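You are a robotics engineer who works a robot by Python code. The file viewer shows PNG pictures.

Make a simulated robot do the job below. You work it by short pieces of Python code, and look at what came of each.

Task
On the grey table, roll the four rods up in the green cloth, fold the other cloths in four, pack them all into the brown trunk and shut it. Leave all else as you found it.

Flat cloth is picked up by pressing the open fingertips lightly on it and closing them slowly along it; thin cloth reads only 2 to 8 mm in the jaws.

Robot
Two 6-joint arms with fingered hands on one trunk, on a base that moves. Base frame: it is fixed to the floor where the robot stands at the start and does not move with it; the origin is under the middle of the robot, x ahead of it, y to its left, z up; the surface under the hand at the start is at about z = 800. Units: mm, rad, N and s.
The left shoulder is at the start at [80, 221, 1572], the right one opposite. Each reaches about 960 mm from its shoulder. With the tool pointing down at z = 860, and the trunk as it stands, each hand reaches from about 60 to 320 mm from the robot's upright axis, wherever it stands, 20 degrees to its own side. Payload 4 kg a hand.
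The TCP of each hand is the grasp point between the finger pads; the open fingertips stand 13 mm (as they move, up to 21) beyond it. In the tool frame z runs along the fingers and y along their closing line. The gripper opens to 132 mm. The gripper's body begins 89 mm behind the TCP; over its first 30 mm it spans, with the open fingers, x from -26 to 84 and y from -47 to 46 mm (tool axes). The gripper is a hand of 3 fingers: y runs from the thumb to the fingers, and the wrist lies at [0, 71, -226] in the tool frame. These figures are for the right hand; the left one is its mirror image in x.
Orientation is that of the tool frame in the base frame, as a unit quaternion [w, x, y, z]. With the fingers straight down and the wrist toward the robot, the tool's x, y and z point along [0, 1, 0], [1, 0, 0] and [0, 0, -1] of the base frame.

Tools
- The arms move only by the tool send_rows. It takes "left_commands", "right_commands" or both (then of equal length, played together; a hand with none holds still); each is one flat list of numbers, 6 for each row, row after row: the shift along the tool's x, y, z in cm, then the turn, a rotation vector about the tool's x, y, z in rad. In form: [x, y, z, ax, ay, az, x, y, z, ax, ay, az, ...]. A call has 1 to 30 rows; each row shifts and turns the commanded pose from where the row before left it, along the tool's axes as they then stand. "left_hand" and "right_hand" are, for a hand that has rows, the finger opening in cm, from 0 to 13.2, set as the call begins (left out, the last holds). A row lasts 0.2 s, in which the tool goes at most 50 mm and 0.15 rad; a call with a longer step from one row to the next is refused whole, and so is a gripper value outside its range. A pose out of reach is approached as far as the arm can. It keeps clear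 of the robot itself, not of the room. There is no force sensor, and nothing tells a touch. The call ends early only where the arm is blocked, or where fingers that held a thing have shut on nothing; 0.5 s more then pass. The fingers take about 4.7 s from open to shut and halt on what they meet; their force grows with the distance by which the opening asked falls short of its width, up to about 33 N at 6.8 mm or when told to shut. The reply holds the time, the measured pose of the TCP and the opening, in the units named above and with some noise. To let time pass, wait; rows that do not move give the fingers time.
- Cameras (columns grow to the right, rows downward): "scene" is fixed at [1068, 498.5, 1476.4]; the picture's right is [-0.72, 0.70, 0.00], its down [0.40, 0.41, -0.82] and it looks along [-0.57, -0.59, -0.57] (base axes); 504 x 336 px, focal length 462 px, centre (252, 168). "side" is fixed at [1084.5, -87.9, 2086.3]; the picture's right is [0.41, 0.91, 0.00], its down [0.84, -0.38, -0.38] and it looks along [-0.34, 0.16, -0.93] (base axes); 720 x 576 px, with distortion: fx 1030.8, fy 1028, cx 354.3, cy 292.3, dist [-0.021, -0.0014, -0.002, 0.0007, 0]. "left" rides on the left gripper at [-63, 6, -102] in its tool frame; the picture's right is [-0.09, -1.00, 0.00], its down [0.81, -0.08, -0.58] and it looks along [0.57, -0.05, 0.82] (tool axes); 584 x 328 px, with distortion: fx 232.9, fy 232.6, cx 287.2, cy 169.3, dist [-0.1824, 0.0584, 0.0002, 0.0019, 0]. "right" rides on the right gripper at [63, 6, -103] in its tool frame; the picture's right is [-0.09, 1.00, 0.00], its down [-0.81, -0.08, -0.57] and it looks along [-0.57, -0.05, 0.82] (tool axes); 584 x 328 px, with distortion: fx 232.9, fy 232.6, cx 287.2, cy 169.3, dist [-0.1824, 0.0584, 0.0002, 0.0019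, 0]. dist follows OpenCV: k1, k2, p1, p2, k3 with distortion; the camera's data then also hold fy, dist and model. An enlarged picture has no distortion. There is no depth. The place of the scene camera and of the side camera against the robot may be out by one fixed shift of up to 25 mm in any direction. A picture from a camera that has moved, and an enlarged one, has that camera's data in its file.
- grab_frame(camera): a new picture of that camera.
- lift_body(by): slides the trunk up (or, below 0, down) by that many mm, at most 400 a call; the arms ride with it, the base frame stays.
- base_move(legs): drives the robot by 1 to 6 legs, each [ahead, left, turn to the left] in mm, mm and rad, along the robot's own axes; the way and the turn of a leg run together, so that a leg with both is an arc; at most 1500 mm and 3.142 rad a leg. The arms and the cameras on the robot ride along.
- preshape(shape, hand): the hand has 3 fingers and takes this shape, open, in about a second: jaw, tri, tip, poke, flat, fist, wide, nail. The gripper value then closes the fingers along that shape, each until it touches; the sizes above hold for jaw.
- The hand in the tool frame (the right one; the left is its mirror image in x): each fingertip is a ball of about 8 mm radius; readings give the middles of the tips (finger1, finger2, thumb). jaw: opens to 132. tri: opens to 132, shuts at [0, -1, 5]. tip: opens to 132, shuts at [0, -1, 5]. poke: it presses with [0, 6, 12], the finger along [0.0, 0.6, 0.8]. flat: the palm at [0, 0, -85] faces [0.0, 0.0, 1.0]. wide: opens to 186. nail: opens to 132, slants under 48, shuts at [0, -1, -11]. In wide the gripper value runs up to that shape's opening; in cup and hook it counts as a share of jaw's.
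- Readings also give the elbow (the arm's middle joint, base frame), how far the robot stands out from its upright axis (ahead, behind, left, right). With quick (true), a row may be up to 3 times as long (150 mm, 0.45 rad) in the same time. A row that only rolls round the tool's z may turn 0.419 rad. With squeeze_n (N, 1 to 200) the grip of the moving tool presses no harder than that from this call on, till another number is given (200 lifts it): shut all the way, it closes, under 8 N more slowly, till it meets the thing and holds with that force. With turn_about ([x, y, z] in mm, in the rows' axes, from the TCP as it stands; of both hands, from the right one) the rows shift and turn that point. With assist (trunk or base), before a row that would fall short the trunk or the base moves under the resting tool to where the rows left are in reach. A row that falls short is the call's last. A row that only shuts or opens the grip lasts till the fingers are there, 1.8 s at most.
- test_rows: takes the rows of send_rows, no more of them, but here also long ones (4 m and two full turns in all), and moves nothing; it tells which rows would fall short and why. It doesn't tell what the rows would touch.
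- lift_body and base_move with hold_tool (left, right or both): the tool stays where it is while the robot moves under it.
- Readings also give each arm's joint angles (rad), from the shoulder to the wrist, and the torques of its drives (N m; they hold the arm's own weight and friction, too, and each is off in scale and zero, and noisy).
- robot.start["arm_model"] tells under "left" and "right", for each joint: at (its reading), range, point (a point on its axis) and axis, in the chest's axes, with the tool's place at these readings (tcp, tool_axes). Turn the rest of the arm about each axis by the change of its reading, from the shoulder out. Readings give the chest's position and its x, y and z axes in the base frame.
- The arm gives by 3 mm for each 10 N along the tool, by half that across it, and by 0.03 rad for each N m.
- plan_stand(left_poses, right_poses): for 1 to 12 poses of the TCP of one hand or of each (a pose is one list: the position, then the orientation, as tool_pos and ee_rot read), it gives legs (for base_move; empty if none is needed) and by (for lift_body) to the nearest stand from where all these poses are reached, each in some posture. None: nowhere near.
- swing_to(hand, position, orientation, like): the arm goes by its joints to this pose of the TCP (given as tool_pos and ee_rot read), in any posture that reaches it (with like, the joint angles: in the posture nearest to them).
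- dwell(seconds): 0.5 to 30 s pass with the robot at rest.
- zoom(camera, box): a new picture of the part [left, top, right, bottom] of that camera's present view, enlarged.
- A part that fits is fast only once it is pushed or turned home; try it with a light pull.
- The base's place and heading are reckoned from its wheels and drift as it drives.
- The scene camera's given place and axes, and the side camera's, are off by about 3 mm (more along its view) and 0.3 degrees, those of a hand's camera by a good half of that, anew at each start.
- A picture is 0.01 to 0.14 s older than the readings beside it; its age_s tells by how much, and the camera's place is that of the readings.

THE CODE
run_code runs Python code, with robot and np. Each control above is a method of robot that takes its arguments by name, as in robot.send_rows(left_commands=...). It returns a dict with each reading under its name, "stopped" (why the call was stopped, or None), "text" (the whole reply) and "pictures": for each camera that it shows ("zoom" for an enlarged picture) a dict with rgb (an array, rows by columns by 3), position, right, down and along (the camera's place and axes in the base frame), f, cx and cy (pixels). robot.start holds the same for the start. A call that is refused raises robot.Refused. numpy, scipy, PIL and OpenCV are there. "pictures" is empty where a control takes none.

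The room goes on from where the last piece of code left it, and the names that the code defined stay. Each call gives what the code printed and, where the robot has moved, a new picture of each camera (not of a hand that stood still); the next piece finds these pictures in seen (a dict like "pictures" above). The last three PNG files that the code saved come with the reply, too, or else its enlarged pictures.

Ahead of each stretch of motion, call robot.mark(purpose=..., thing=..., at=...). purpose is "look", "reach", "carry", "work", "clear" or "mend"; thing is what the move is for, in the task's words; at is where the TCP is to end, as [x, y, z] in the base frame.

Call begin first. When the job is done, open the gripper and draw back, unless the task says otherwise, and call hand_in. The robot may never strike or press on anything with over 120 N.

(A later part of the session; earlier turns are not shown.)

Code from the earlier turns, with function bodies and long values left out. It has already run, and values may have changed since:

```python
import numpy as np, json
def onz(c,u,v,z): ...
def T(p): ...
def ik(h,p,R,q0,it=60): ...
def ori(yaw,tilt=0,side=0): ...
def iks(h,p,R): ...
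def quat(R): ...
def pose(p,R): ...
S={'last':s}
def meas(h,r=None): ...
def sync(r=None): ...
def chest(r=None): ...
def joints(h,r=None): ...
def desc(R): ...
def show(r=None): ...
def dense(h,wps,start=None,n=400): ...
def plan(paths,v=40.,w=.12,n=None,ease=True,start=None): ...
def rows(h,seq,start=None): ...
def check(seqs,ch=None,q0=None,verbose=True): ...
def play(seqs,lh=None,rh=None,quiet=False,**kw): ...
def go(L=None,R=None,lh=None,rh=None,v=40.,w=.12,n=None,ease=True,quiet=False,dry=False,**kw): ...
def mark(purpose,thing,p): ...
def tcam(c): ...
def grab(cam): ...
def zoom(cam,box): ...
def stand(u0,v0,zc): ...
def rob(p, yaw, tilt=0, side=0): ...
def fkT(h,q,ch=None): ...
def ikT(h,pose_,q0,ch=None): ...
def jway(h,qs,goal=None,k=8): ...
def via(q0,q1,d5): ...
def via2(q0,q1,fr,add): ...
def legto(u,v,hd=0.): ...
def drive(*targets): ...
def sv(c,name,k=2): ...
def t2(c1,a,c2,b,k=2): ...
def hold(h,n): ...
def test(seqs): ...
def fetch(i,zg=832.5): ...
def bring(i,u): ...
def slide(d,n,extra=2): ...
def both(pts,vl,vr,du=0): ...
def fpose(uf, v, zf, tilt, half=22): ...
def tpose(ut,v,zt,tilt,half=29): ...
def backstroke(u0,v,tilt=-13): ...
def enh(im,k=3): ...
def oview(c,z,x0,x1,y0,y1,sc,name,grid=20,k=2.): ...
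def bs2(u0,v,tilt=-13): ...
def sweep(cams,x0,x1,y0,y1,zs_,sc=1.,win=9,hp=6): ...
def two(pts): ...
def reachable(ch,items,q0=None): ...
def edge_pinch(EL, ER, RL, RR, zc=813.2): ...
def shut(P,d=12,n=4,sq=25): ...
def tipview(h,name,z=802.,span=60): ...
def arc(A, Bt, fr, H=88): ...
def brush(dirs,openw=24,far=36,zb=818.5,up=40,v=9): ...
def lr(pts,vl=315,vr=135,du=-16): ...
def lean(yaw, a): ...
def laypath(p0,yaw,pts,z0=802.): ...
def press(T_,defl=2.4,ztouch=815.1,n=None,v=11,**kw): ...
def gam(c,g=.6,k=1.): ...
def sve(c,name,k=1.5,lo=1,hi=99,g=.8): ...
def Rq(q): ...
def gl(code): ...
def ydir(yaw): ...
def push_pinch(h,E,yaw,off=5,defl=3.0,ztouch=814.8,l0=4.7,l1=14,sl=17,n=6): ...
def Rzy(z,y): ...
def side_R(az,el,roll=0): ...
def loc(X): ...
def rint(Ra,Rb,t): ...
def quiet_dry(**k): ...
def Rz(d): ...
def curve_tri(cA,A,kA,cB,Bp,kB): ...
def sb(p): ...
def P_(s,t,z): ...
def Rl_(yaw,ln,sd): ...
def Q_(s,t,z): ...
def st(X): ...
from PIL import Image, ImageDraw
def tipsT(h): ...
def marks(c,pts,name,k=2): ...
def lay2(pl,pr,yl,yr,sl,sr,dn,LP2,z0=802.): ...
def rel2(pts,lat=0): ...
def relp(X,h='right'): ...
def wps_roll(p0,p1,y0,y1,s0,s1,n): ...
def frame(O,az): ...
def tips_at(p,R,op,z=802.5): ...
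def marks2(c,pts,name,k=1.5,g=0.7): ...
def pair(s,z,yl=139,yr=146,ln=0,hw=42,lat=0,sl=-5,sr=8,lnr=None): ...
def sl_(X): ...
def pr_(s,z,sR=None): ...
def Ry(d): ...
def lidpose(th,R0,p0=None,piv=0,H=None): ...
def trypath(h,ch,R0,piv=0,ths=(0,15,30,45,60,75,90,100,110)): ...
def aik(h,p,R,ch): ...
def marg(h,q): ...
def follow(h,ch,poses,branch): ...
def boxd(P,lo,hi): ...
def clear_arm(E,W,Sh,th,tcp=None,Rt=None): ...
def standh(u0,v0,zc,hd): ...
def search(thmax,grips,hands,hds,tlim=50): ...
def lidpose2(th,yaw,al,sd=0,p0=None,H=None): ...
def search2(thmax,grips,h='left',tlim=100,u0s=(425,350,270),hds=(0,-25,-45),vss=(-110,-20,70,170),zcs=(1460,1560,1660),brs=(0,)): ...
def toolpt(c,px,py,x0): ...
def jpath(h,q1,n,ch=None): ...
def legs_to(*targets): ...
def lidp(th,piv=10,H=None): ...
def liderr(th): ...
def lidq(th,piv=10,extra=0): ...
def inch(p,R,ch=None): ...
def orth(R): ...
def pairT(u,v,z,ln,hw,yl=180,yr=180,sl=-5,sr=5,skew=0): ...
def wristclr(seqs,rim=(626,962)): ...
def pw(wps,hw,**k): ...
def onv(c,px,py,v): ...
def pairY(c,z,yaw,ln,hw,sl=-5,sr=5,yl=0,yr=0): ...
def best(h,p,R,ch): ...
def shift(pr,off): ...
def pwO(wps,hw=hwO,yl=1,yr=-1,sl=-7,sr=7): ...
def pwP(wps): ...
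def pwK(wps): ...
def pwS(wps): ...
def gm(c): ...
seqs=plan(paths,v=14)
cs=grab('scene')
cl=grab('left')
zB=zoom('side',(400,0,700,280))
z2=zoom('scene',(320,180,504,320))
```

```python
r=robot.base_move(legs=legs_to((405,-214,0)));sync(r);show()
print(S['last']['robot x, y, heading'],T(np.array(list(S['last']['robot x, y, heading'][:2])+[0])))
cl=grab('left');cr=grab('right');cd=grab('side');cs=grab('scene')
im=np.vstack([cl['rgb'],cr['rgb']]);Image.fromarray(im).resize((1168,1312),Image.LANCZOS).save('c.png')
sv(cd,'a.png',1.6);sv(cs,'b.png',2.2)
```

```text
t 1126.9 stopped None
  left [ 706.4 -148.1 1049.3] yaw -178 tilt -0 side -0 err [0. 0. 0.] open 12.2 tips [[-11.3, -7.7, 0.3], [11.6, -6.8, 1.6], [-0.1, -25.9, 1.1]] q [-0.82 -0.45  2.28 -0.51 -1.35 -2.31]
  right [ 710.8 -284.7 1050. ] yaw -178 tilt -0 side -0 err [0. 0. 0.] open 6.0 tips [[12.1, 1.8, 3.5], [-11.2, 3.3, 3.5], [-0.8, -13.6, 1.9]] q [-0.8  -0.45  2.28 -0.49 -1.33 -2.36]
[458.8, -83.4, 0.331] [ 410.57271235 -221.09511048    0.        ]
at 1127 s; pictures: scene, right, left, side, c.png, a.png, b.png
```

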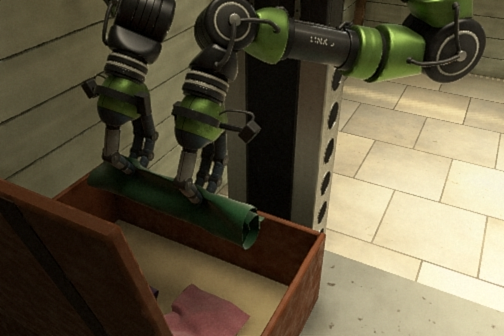

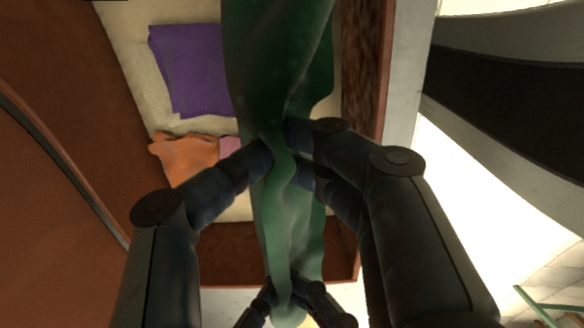

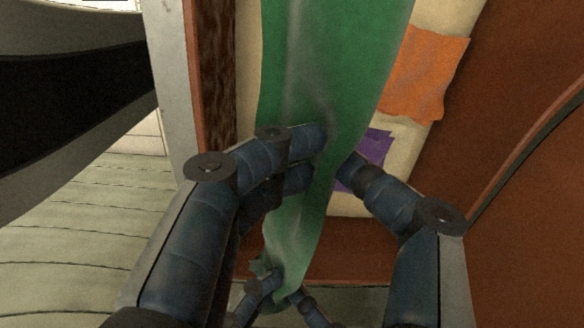

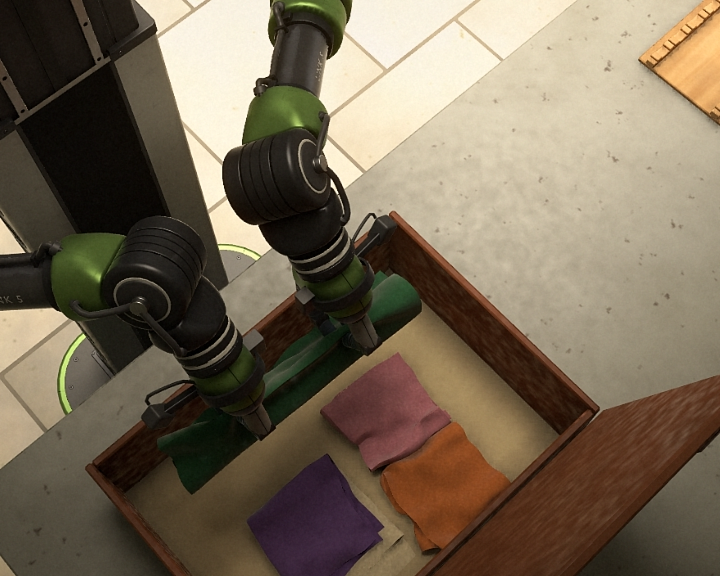

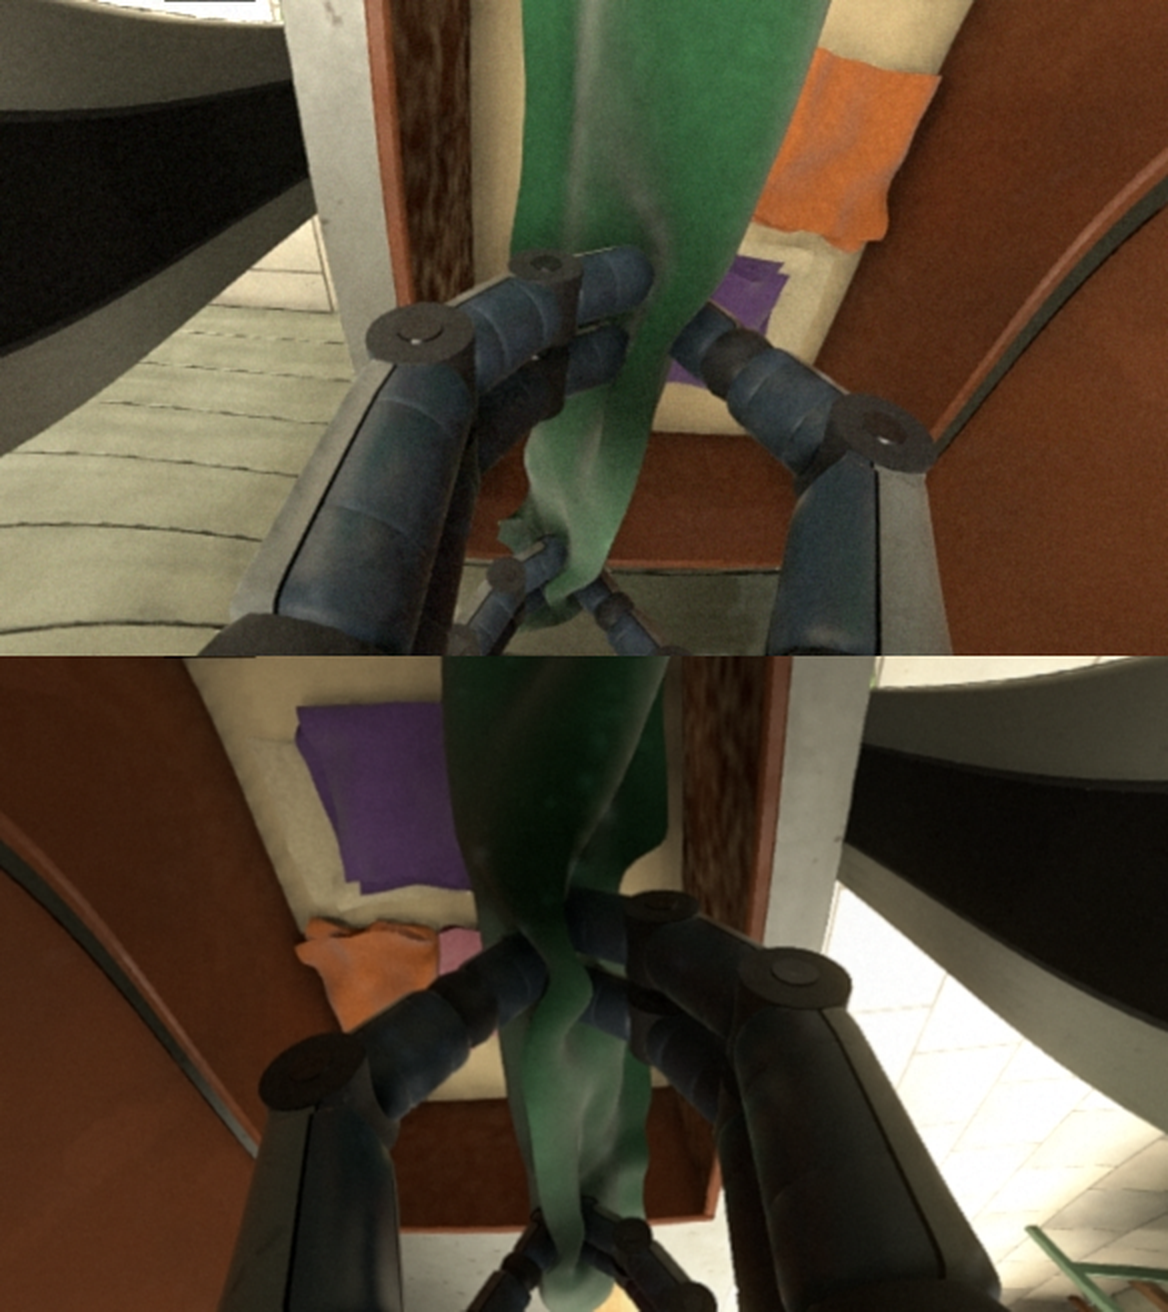

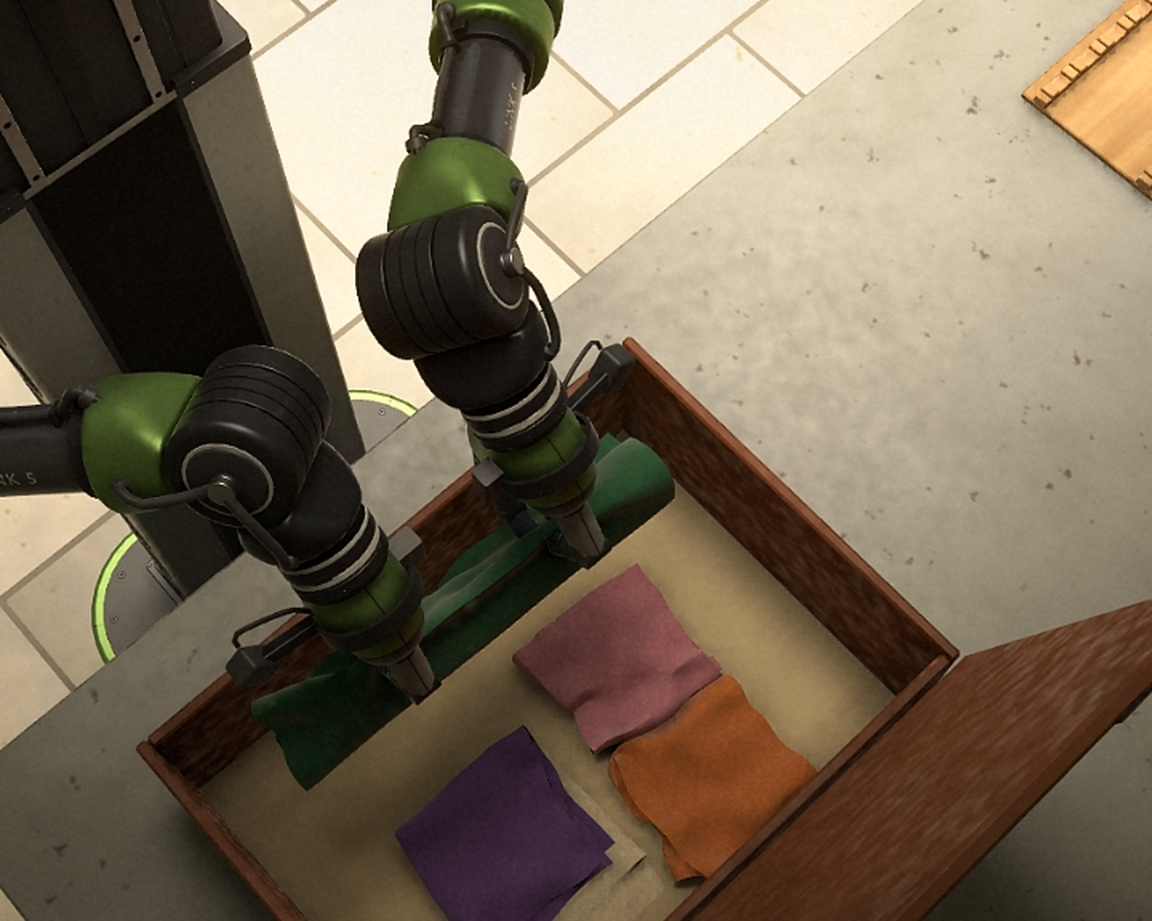

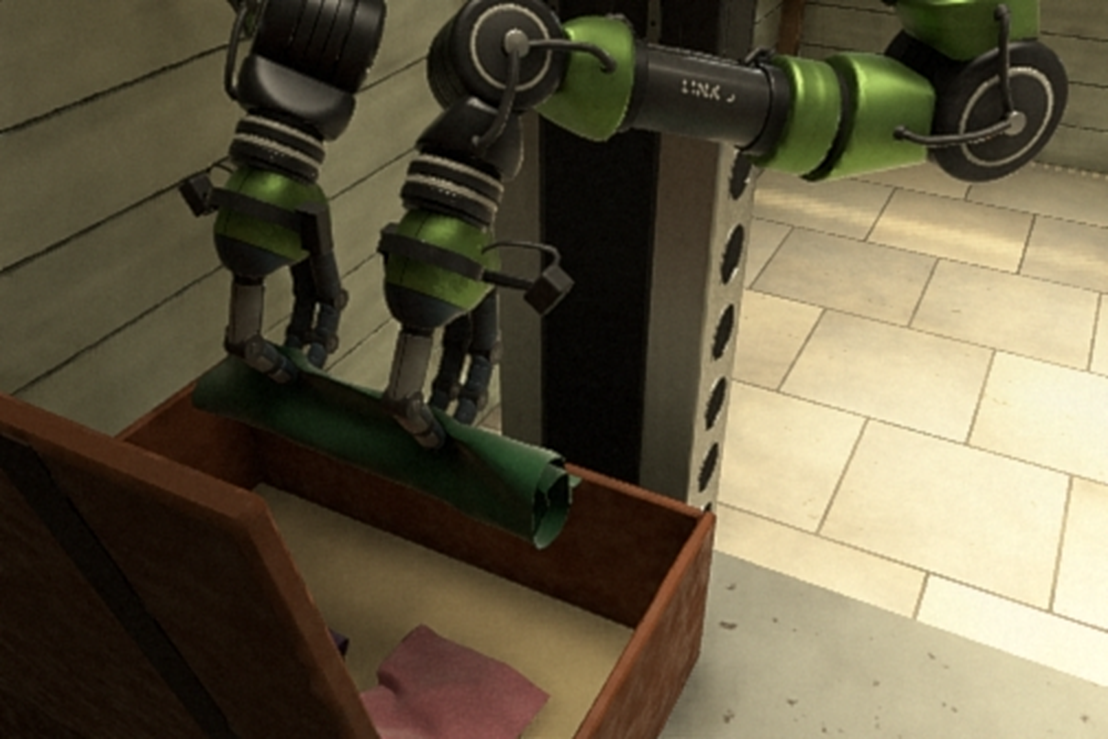

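```python
z2=zoom('scene',(205,192,289,256));sve(z2,'a.png',2.2,g=.55)
z1=zoom('side',(120,230,450,520));sve(z1,'b.png',1.6,g=.7)
print('left cam')
for nm,(px,py,z) in dict(rimF1=(388,100,962),rimF2=(410,300,962),flF1=(470,100,813),flF2=(473,270,813),flR1=(660,433,813),flR2=(740,435,813),rimR1=(630,560,962),rimR2=(770,562,962),flB1=(945,60,813),flB2=(835,320,813)).items():
    print(nm,onz(cl,px/2,py/2,z).round(0))
print('right cam')
for nm,(px,py,z) in dict(rimF1=(768,50,962),rimF2=(752,270,962),flF1=(683,50,813),flF2=(683,230,813),flL1=(430,444,813),flL2=(660,434,813),rimL1=(420,570,962),rimL2=(706,562,962),flB1=(200,40,813),flB2=(285,240,813)).items():
    print(nm,onz(cr,px/2,py/2,z).round(0))
```

```text
left cam
rimF1 [ 629. -114.  962.]
rimF2 [ 633. -205.  962.]
flF1 [ 632. -133.  813.]
flF2 [ 637. -265.  813.]
flR1 [ 832. -433.  813.]
flR2 [ 920. -428.  813.]
rimR1 [ 785. -430.  962.]
rimR2 [ 907. -428.  962.]
flB1 [951. -57. 813.]
flB2 [ 961. -273.  813.]
right cam
rimF1 [ 634. -342.  962.]
rimF2 [ 630. -249.  962.]
flF1 [ 635. -339.  813.]
flF2 [ 630. -210.  813.]
flL1 [888.  16. 813.]
flL2 [640.  15. 813.]
rimL1 [861.  13. 962.]
rimL2 [622.  12. 962.]
flB1 [ 961. -378.  813.]
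flB2 [ 955. -229.  813.]
at 1127 s; pictures: a.png, b.png
```

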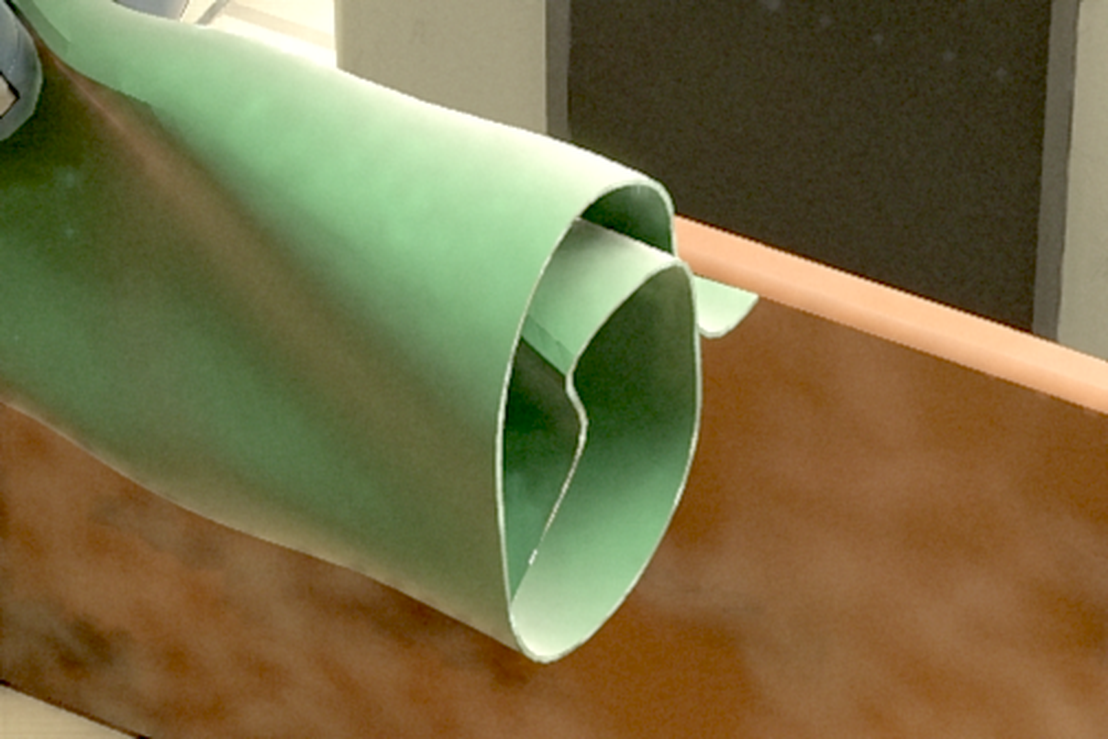

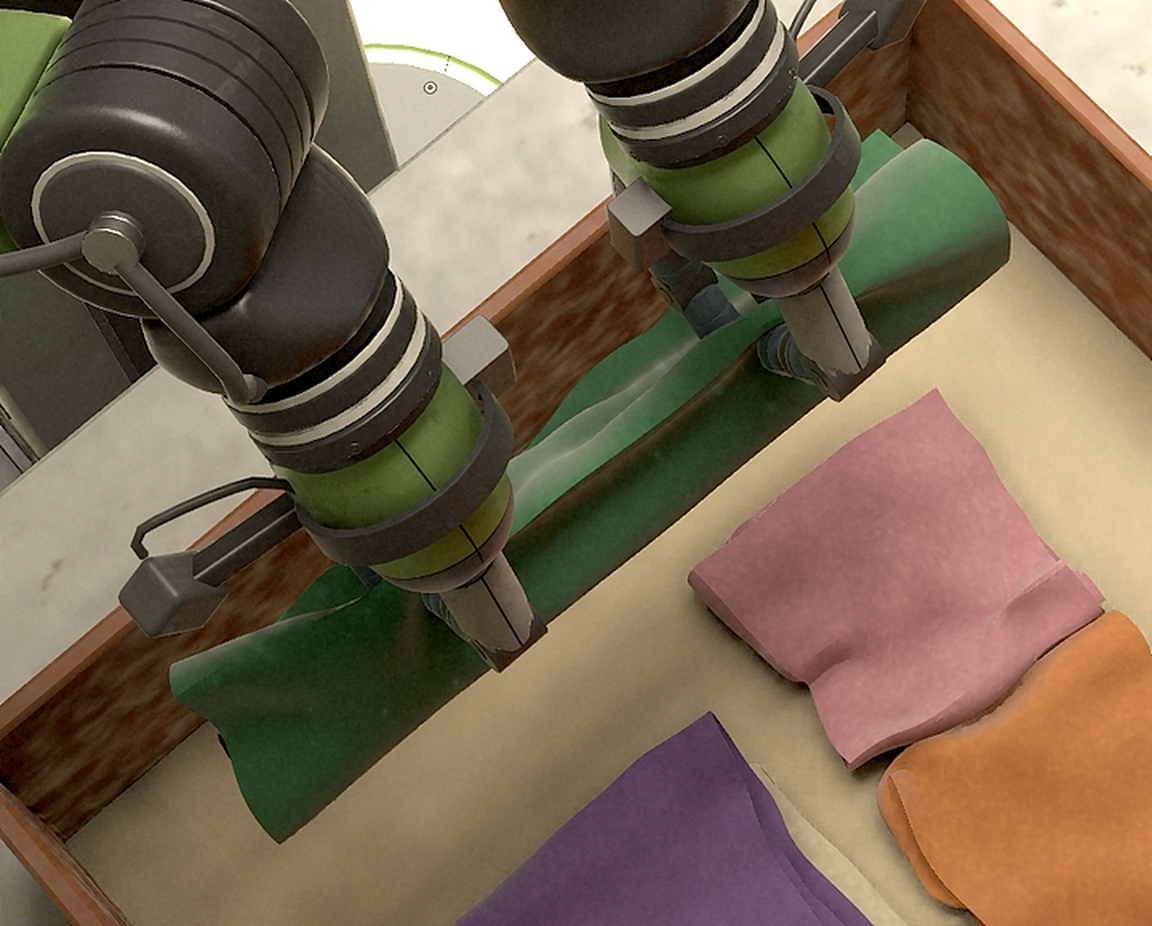

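```python
def RP(u,z,ln,v=-209):
    return {'left':(np.array([u-4.5,v+68.3,z],float),Rl_(182,ln,0)),'right':(np.array([u+4.5,v-68.3,z],float),Rl_(182,ln,0))}
def RW(wps): 
    W=[RP(*w) for w in wps]; return {h:[w[h] for w in W] for h in ('left','right')}
mark('carry','green roll',(709,-209,850))
seqs=plan(RW([(726,990,0),(738,890,0)]),v=14)
q=check(seqs);wristclr(seqs,(628,962))
if test(seqs):
    play(seqs,0,0,squeeze_n=15)
    cl=grab('left');cr=grab('right');cd=grab('side');cs=grab('scene')
    im=np.vstack([cl['rgb'],cr['rgb']]);Image.fromarray(im).resize((1168,1312),Image.LANCZOS).save('c.png')
    z1=zoom('side',(120,230,480,540));sve(z1,'b.png',1.6,g=.7)
    z2=zoom('scene',(90,160,330,336));sve(z2,'a.png',2.2,g=.6)
```

```text
left 14 rows; ik err 0.0 margins [1.07 0.71 0.3  2.29 0.68 0.68] max dq 0.05 end [-0.7  -0.37  1.76 -0.57 -0.91 -2.17]
right 14 rows; ik err 0.0 margins [1.08 0.71 0.31 2.32 0.69 0.63] max dq 0.05 end [-0.71 -0.34  1.73 -0.55 -0.9  -2.22]
left wrist-rim min 158
right wrist-rim min 160
every row is in reach
t 1131.0 stopped None
  left [ 733.2 -141.7  890.4] yaw -178 tilt -0 side 0 err [-0.3 -1.   0.4] open 12.2 tips [[-11.3, -7.7, 0.3], [11.6, -6.8, 1.6], [-0.1, -25.9, 1.1]] q [-0.72 -0.38  1.77 -0.58 -0.92 -2.15]
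  right [ 741.6 -278.9  889.9] yaw -178 tilt 0 side -0 err [-0.9 -1.6 -0.1] open 6.0 tips [[12.1, 1.8, 3.5], [-11.2, 3.3, 3.5], [-0.8, -13.6, 1.9]] q [-0.73 -0.35  1.74 -0.56 -0.91 -2.19]
at 1131 s; pictures: scene, right, left, side, c.png, b.png, a.png
```

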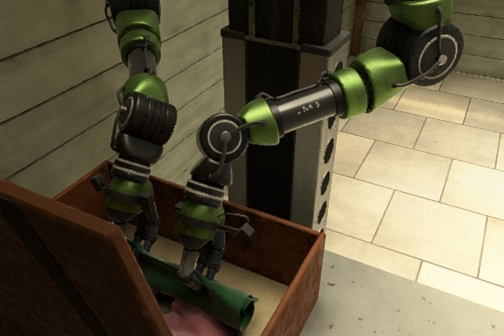

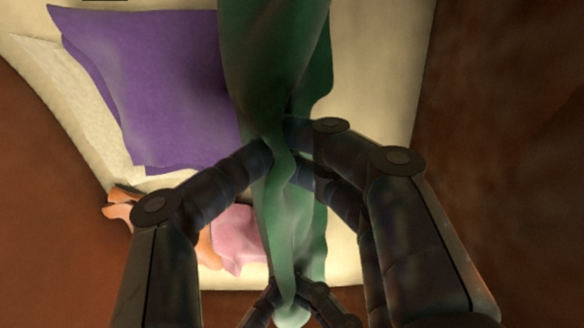

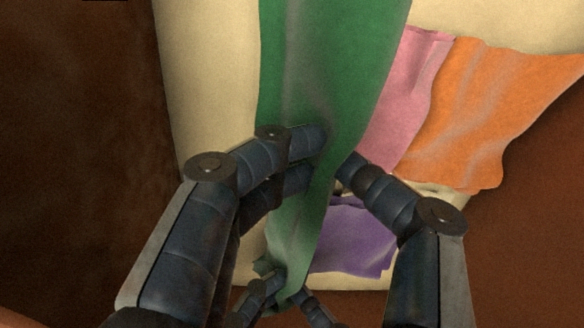

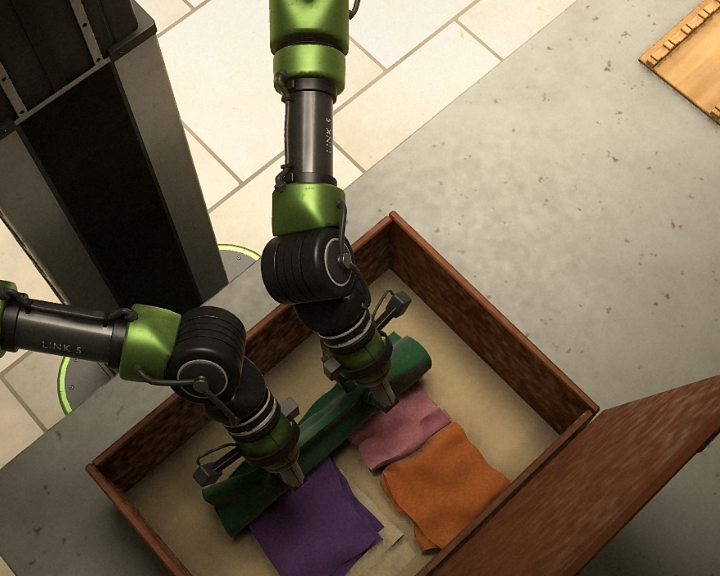

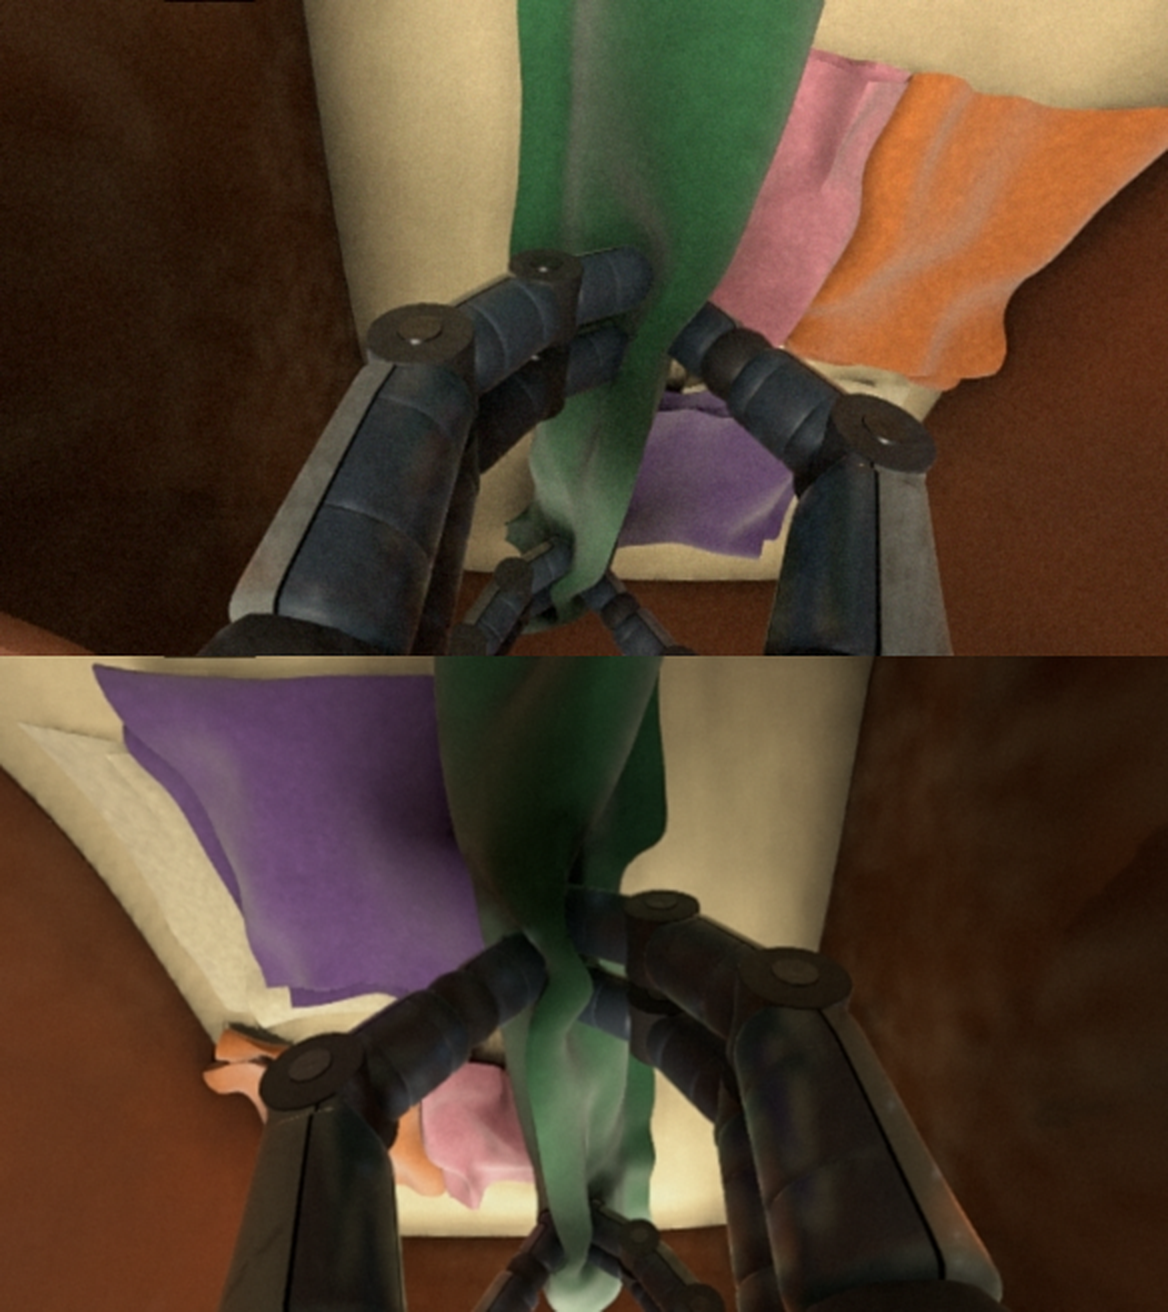

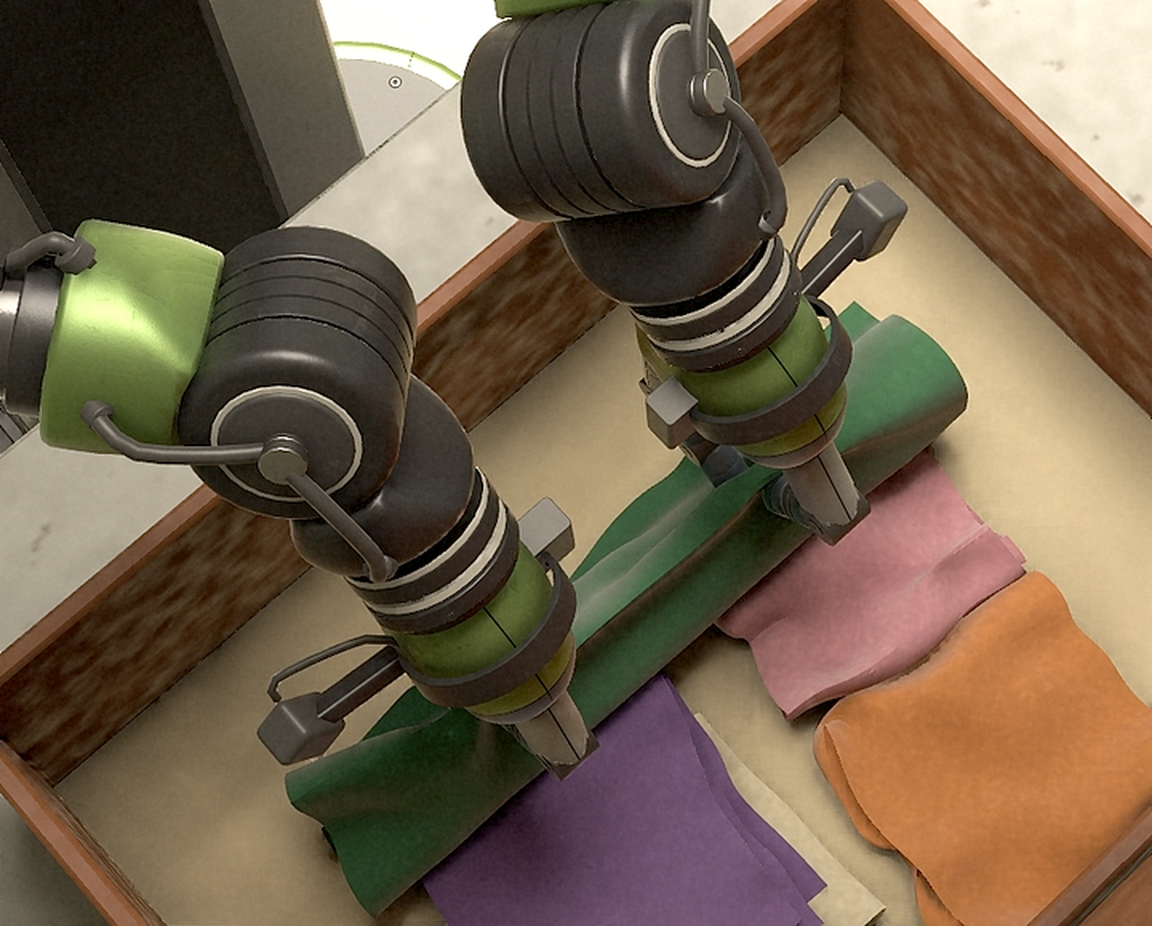

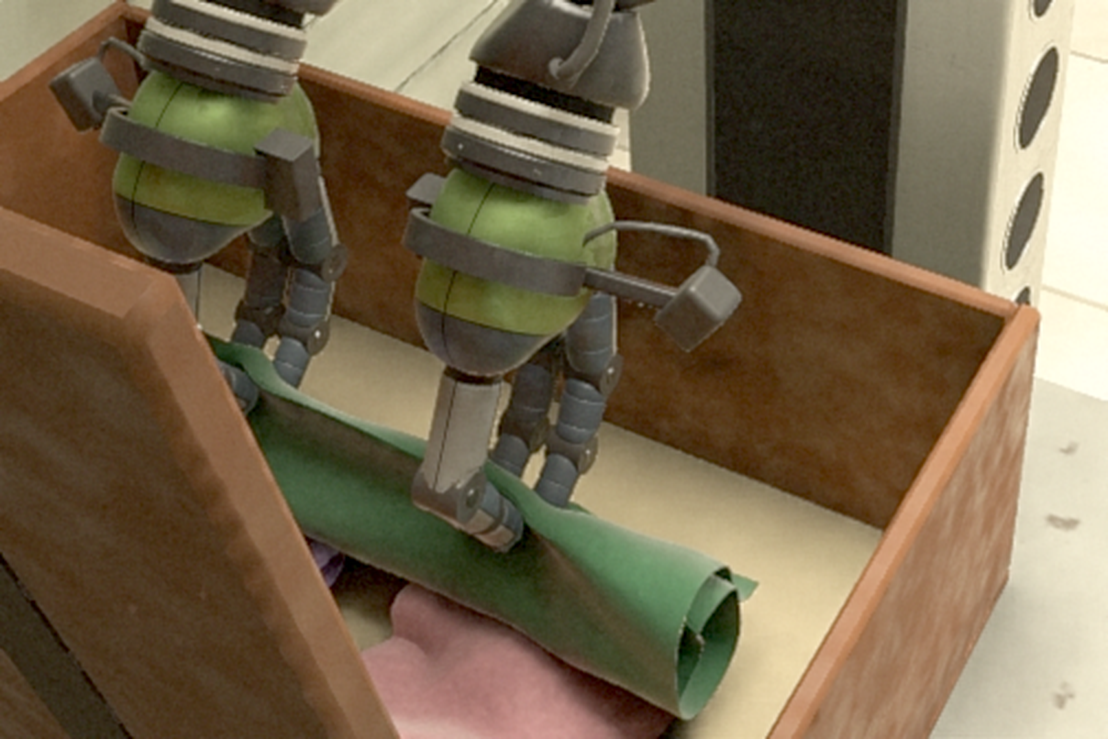

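```python
for nm,(px,py,z) in dict(pinkR=(482,618,818),pinkL=(598,529,818),purR=(372,781,818),purL=(492,682,818),flR=(188,738,813),flL=(587,401,813)).items():
    print(nm,onz(cd,px/1.5,py/1.5,z).round(0))
for h in ('left','right'): print(h,tipsT(h).round(0))
z2=zoom('scene',(205,272,289,336));sve(z2,'a.png',2.2,g=.55)
z1=zoom('side',(370,315,450,395));sve(z1,'b.png',1.5,g=.7)
z3=zoom('side',(185,465,265,545));sve(z3,'c.png',1.5,g=.6)
```

```text
pinkR [ 716. -211.  818.]
pinkL [725. -84. 818.]
purR [ 758. -369.  818.]
purL [ 763. -242.  818.]
flR [ 628. -458.  813.]
flL [629.  -6. 813.]
left [[ 740. -130.  890.]
 [ 740. -153.  889.]
 [ 759. -141.  889.]]
right [[ 740. -291.  886.]
 [ 738. -268.  886.]
 [ 755. -278.  888.]]
at 1131 s; pictures: a.png, b.png, c.png
```

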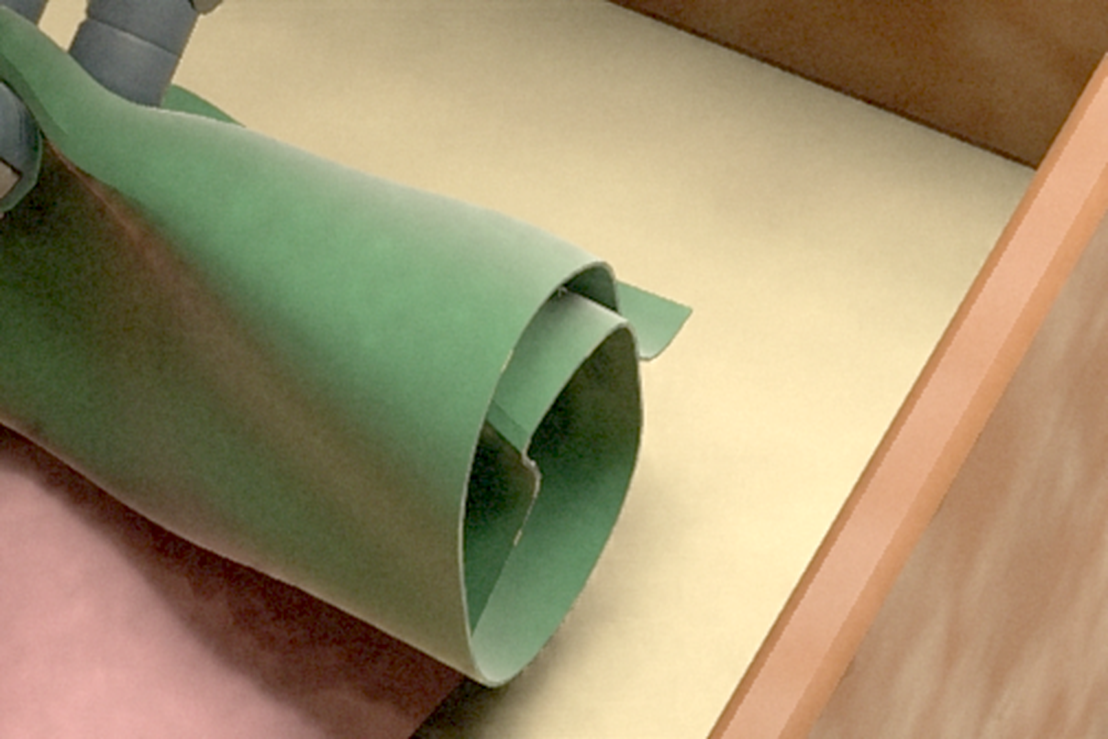

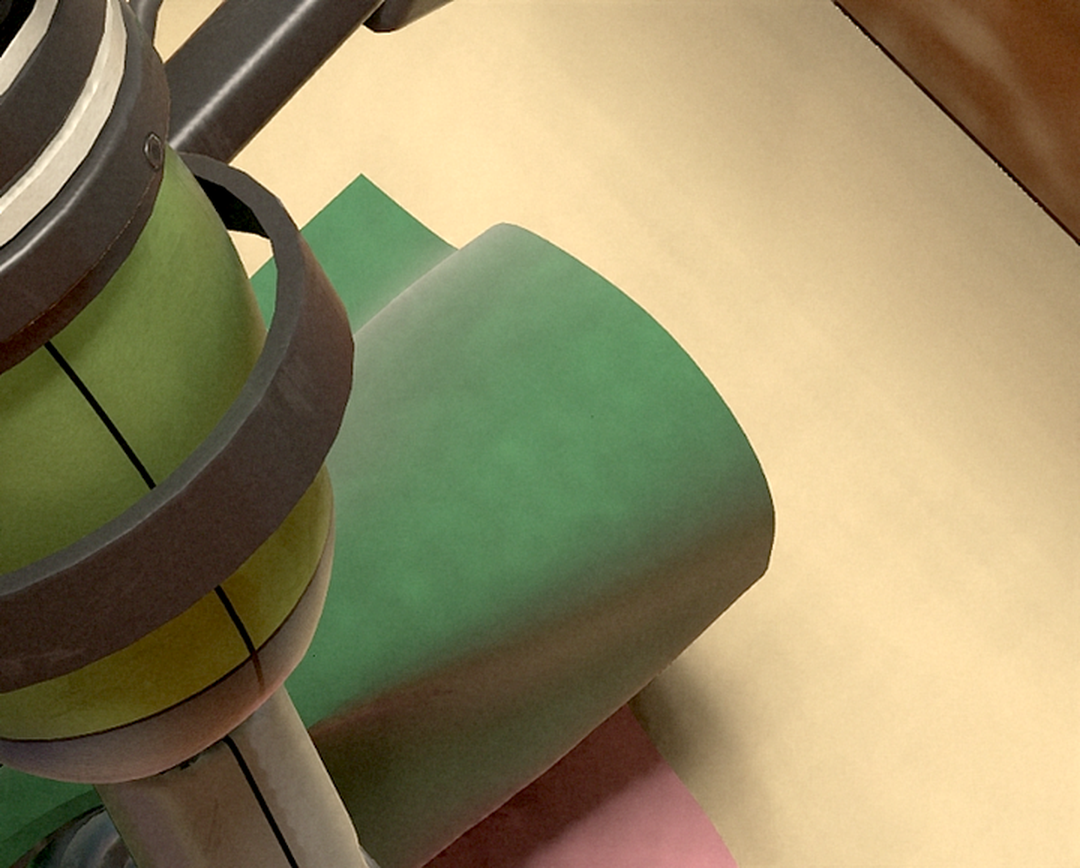

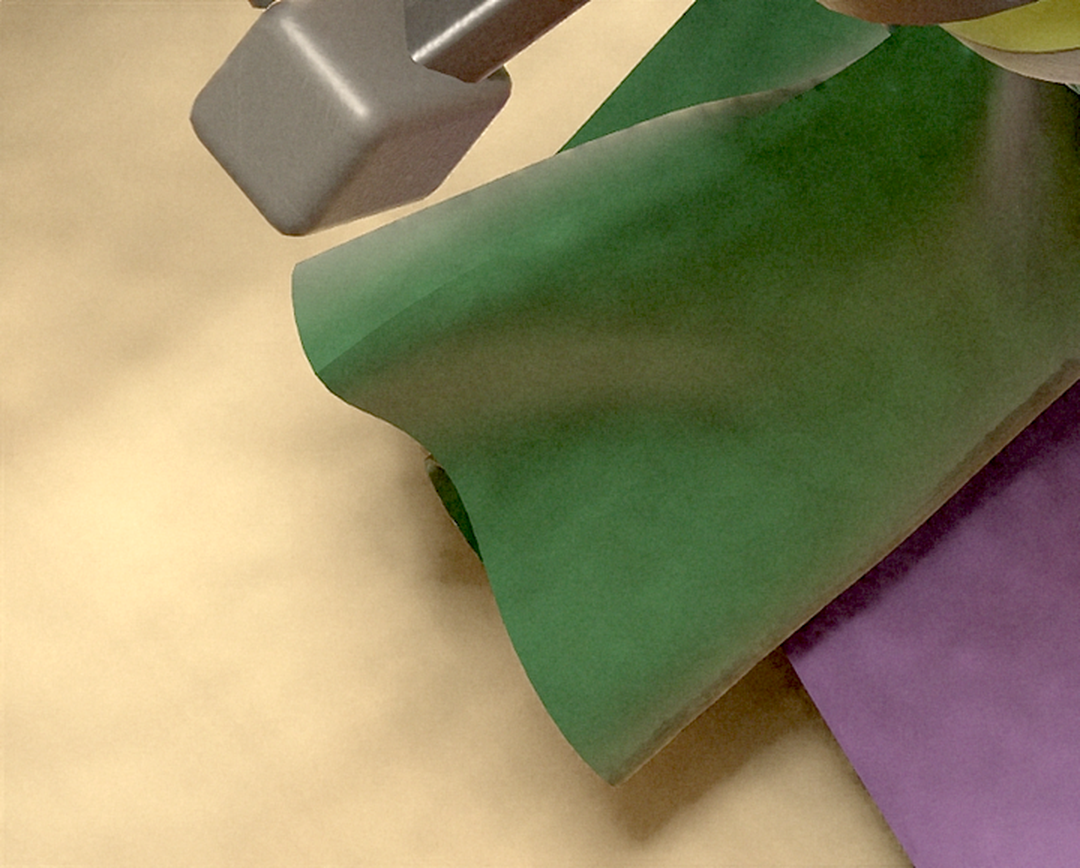

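```python
seqs=plan(RW([(729,878,0),(738,867,-3),(757,857,-9),(774,852,-15)]),v=6,w=.05)
q=check(seqs);wristclr(seqs,(628,962))
if test(seqs):
    play(seqs,0,0,squeeze_n=15)
    cl=grab('left');cr=grab('right');cd=grab('side');cs=grab('scene')
    im=np.vstack([cl['rgb'],cr['rgb']]);Image.fromarray(im).resize((1168,1312),Image.LANCZOS).save('c.png')
    z1=zoom('side',(150,270,480,560));sve(z1,'b.png',1.6,g=.7)
    z2=zoom('scene',(165,250,293,336));sve(z2,'a.png',2.2,g=.55)
```

```text
left 14 rows; ik err 0.0 margins [1.14 0.77 0.81 2.27 1.03 0.48] max dq 0.05 end [-0.49 -0.15  1.49 -0.25 -0.97 -2.52]
right 14 rows; ik err 0.0 margins [1.12 0.8  0.84 2.29 1.04 0.46] max dq 0.05 end [-0.52 -0.11  1.45 -0.25 -0.97 -2.54]
left wrist-rim min 142
right wrist-rim min 145
every row is in reach
t 1134.3 stopped None
  left [ 768.8 -142.   857. ] yaw -178 tilt -15 side -0 err [-0.7 -1.3  5. ] open 12.5 tips [[-11.3, -7.7, 0.3], [12.2, -7.6, 1.0], [-0.1, -25.9, 1.1]] q [-0.5  -0.16  1.52 -0.26 -0.99 -2.51]
  right [ 777.5 -278.4  855.3] yaw -178 tilt -15 side -0 err [-1.  -1.1  3.3] open 6.2 tips [[12.1, 1.8, 3.5], [-11.2, 3.3, 3.5], [-0.8, -13.6, 1.9]] q [-0.52 -0.12  1.48 -0.24 -0.98 -2.55]
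at 1139 s; pictures: scene, right, left, side, c.png, b.png, a.png
```

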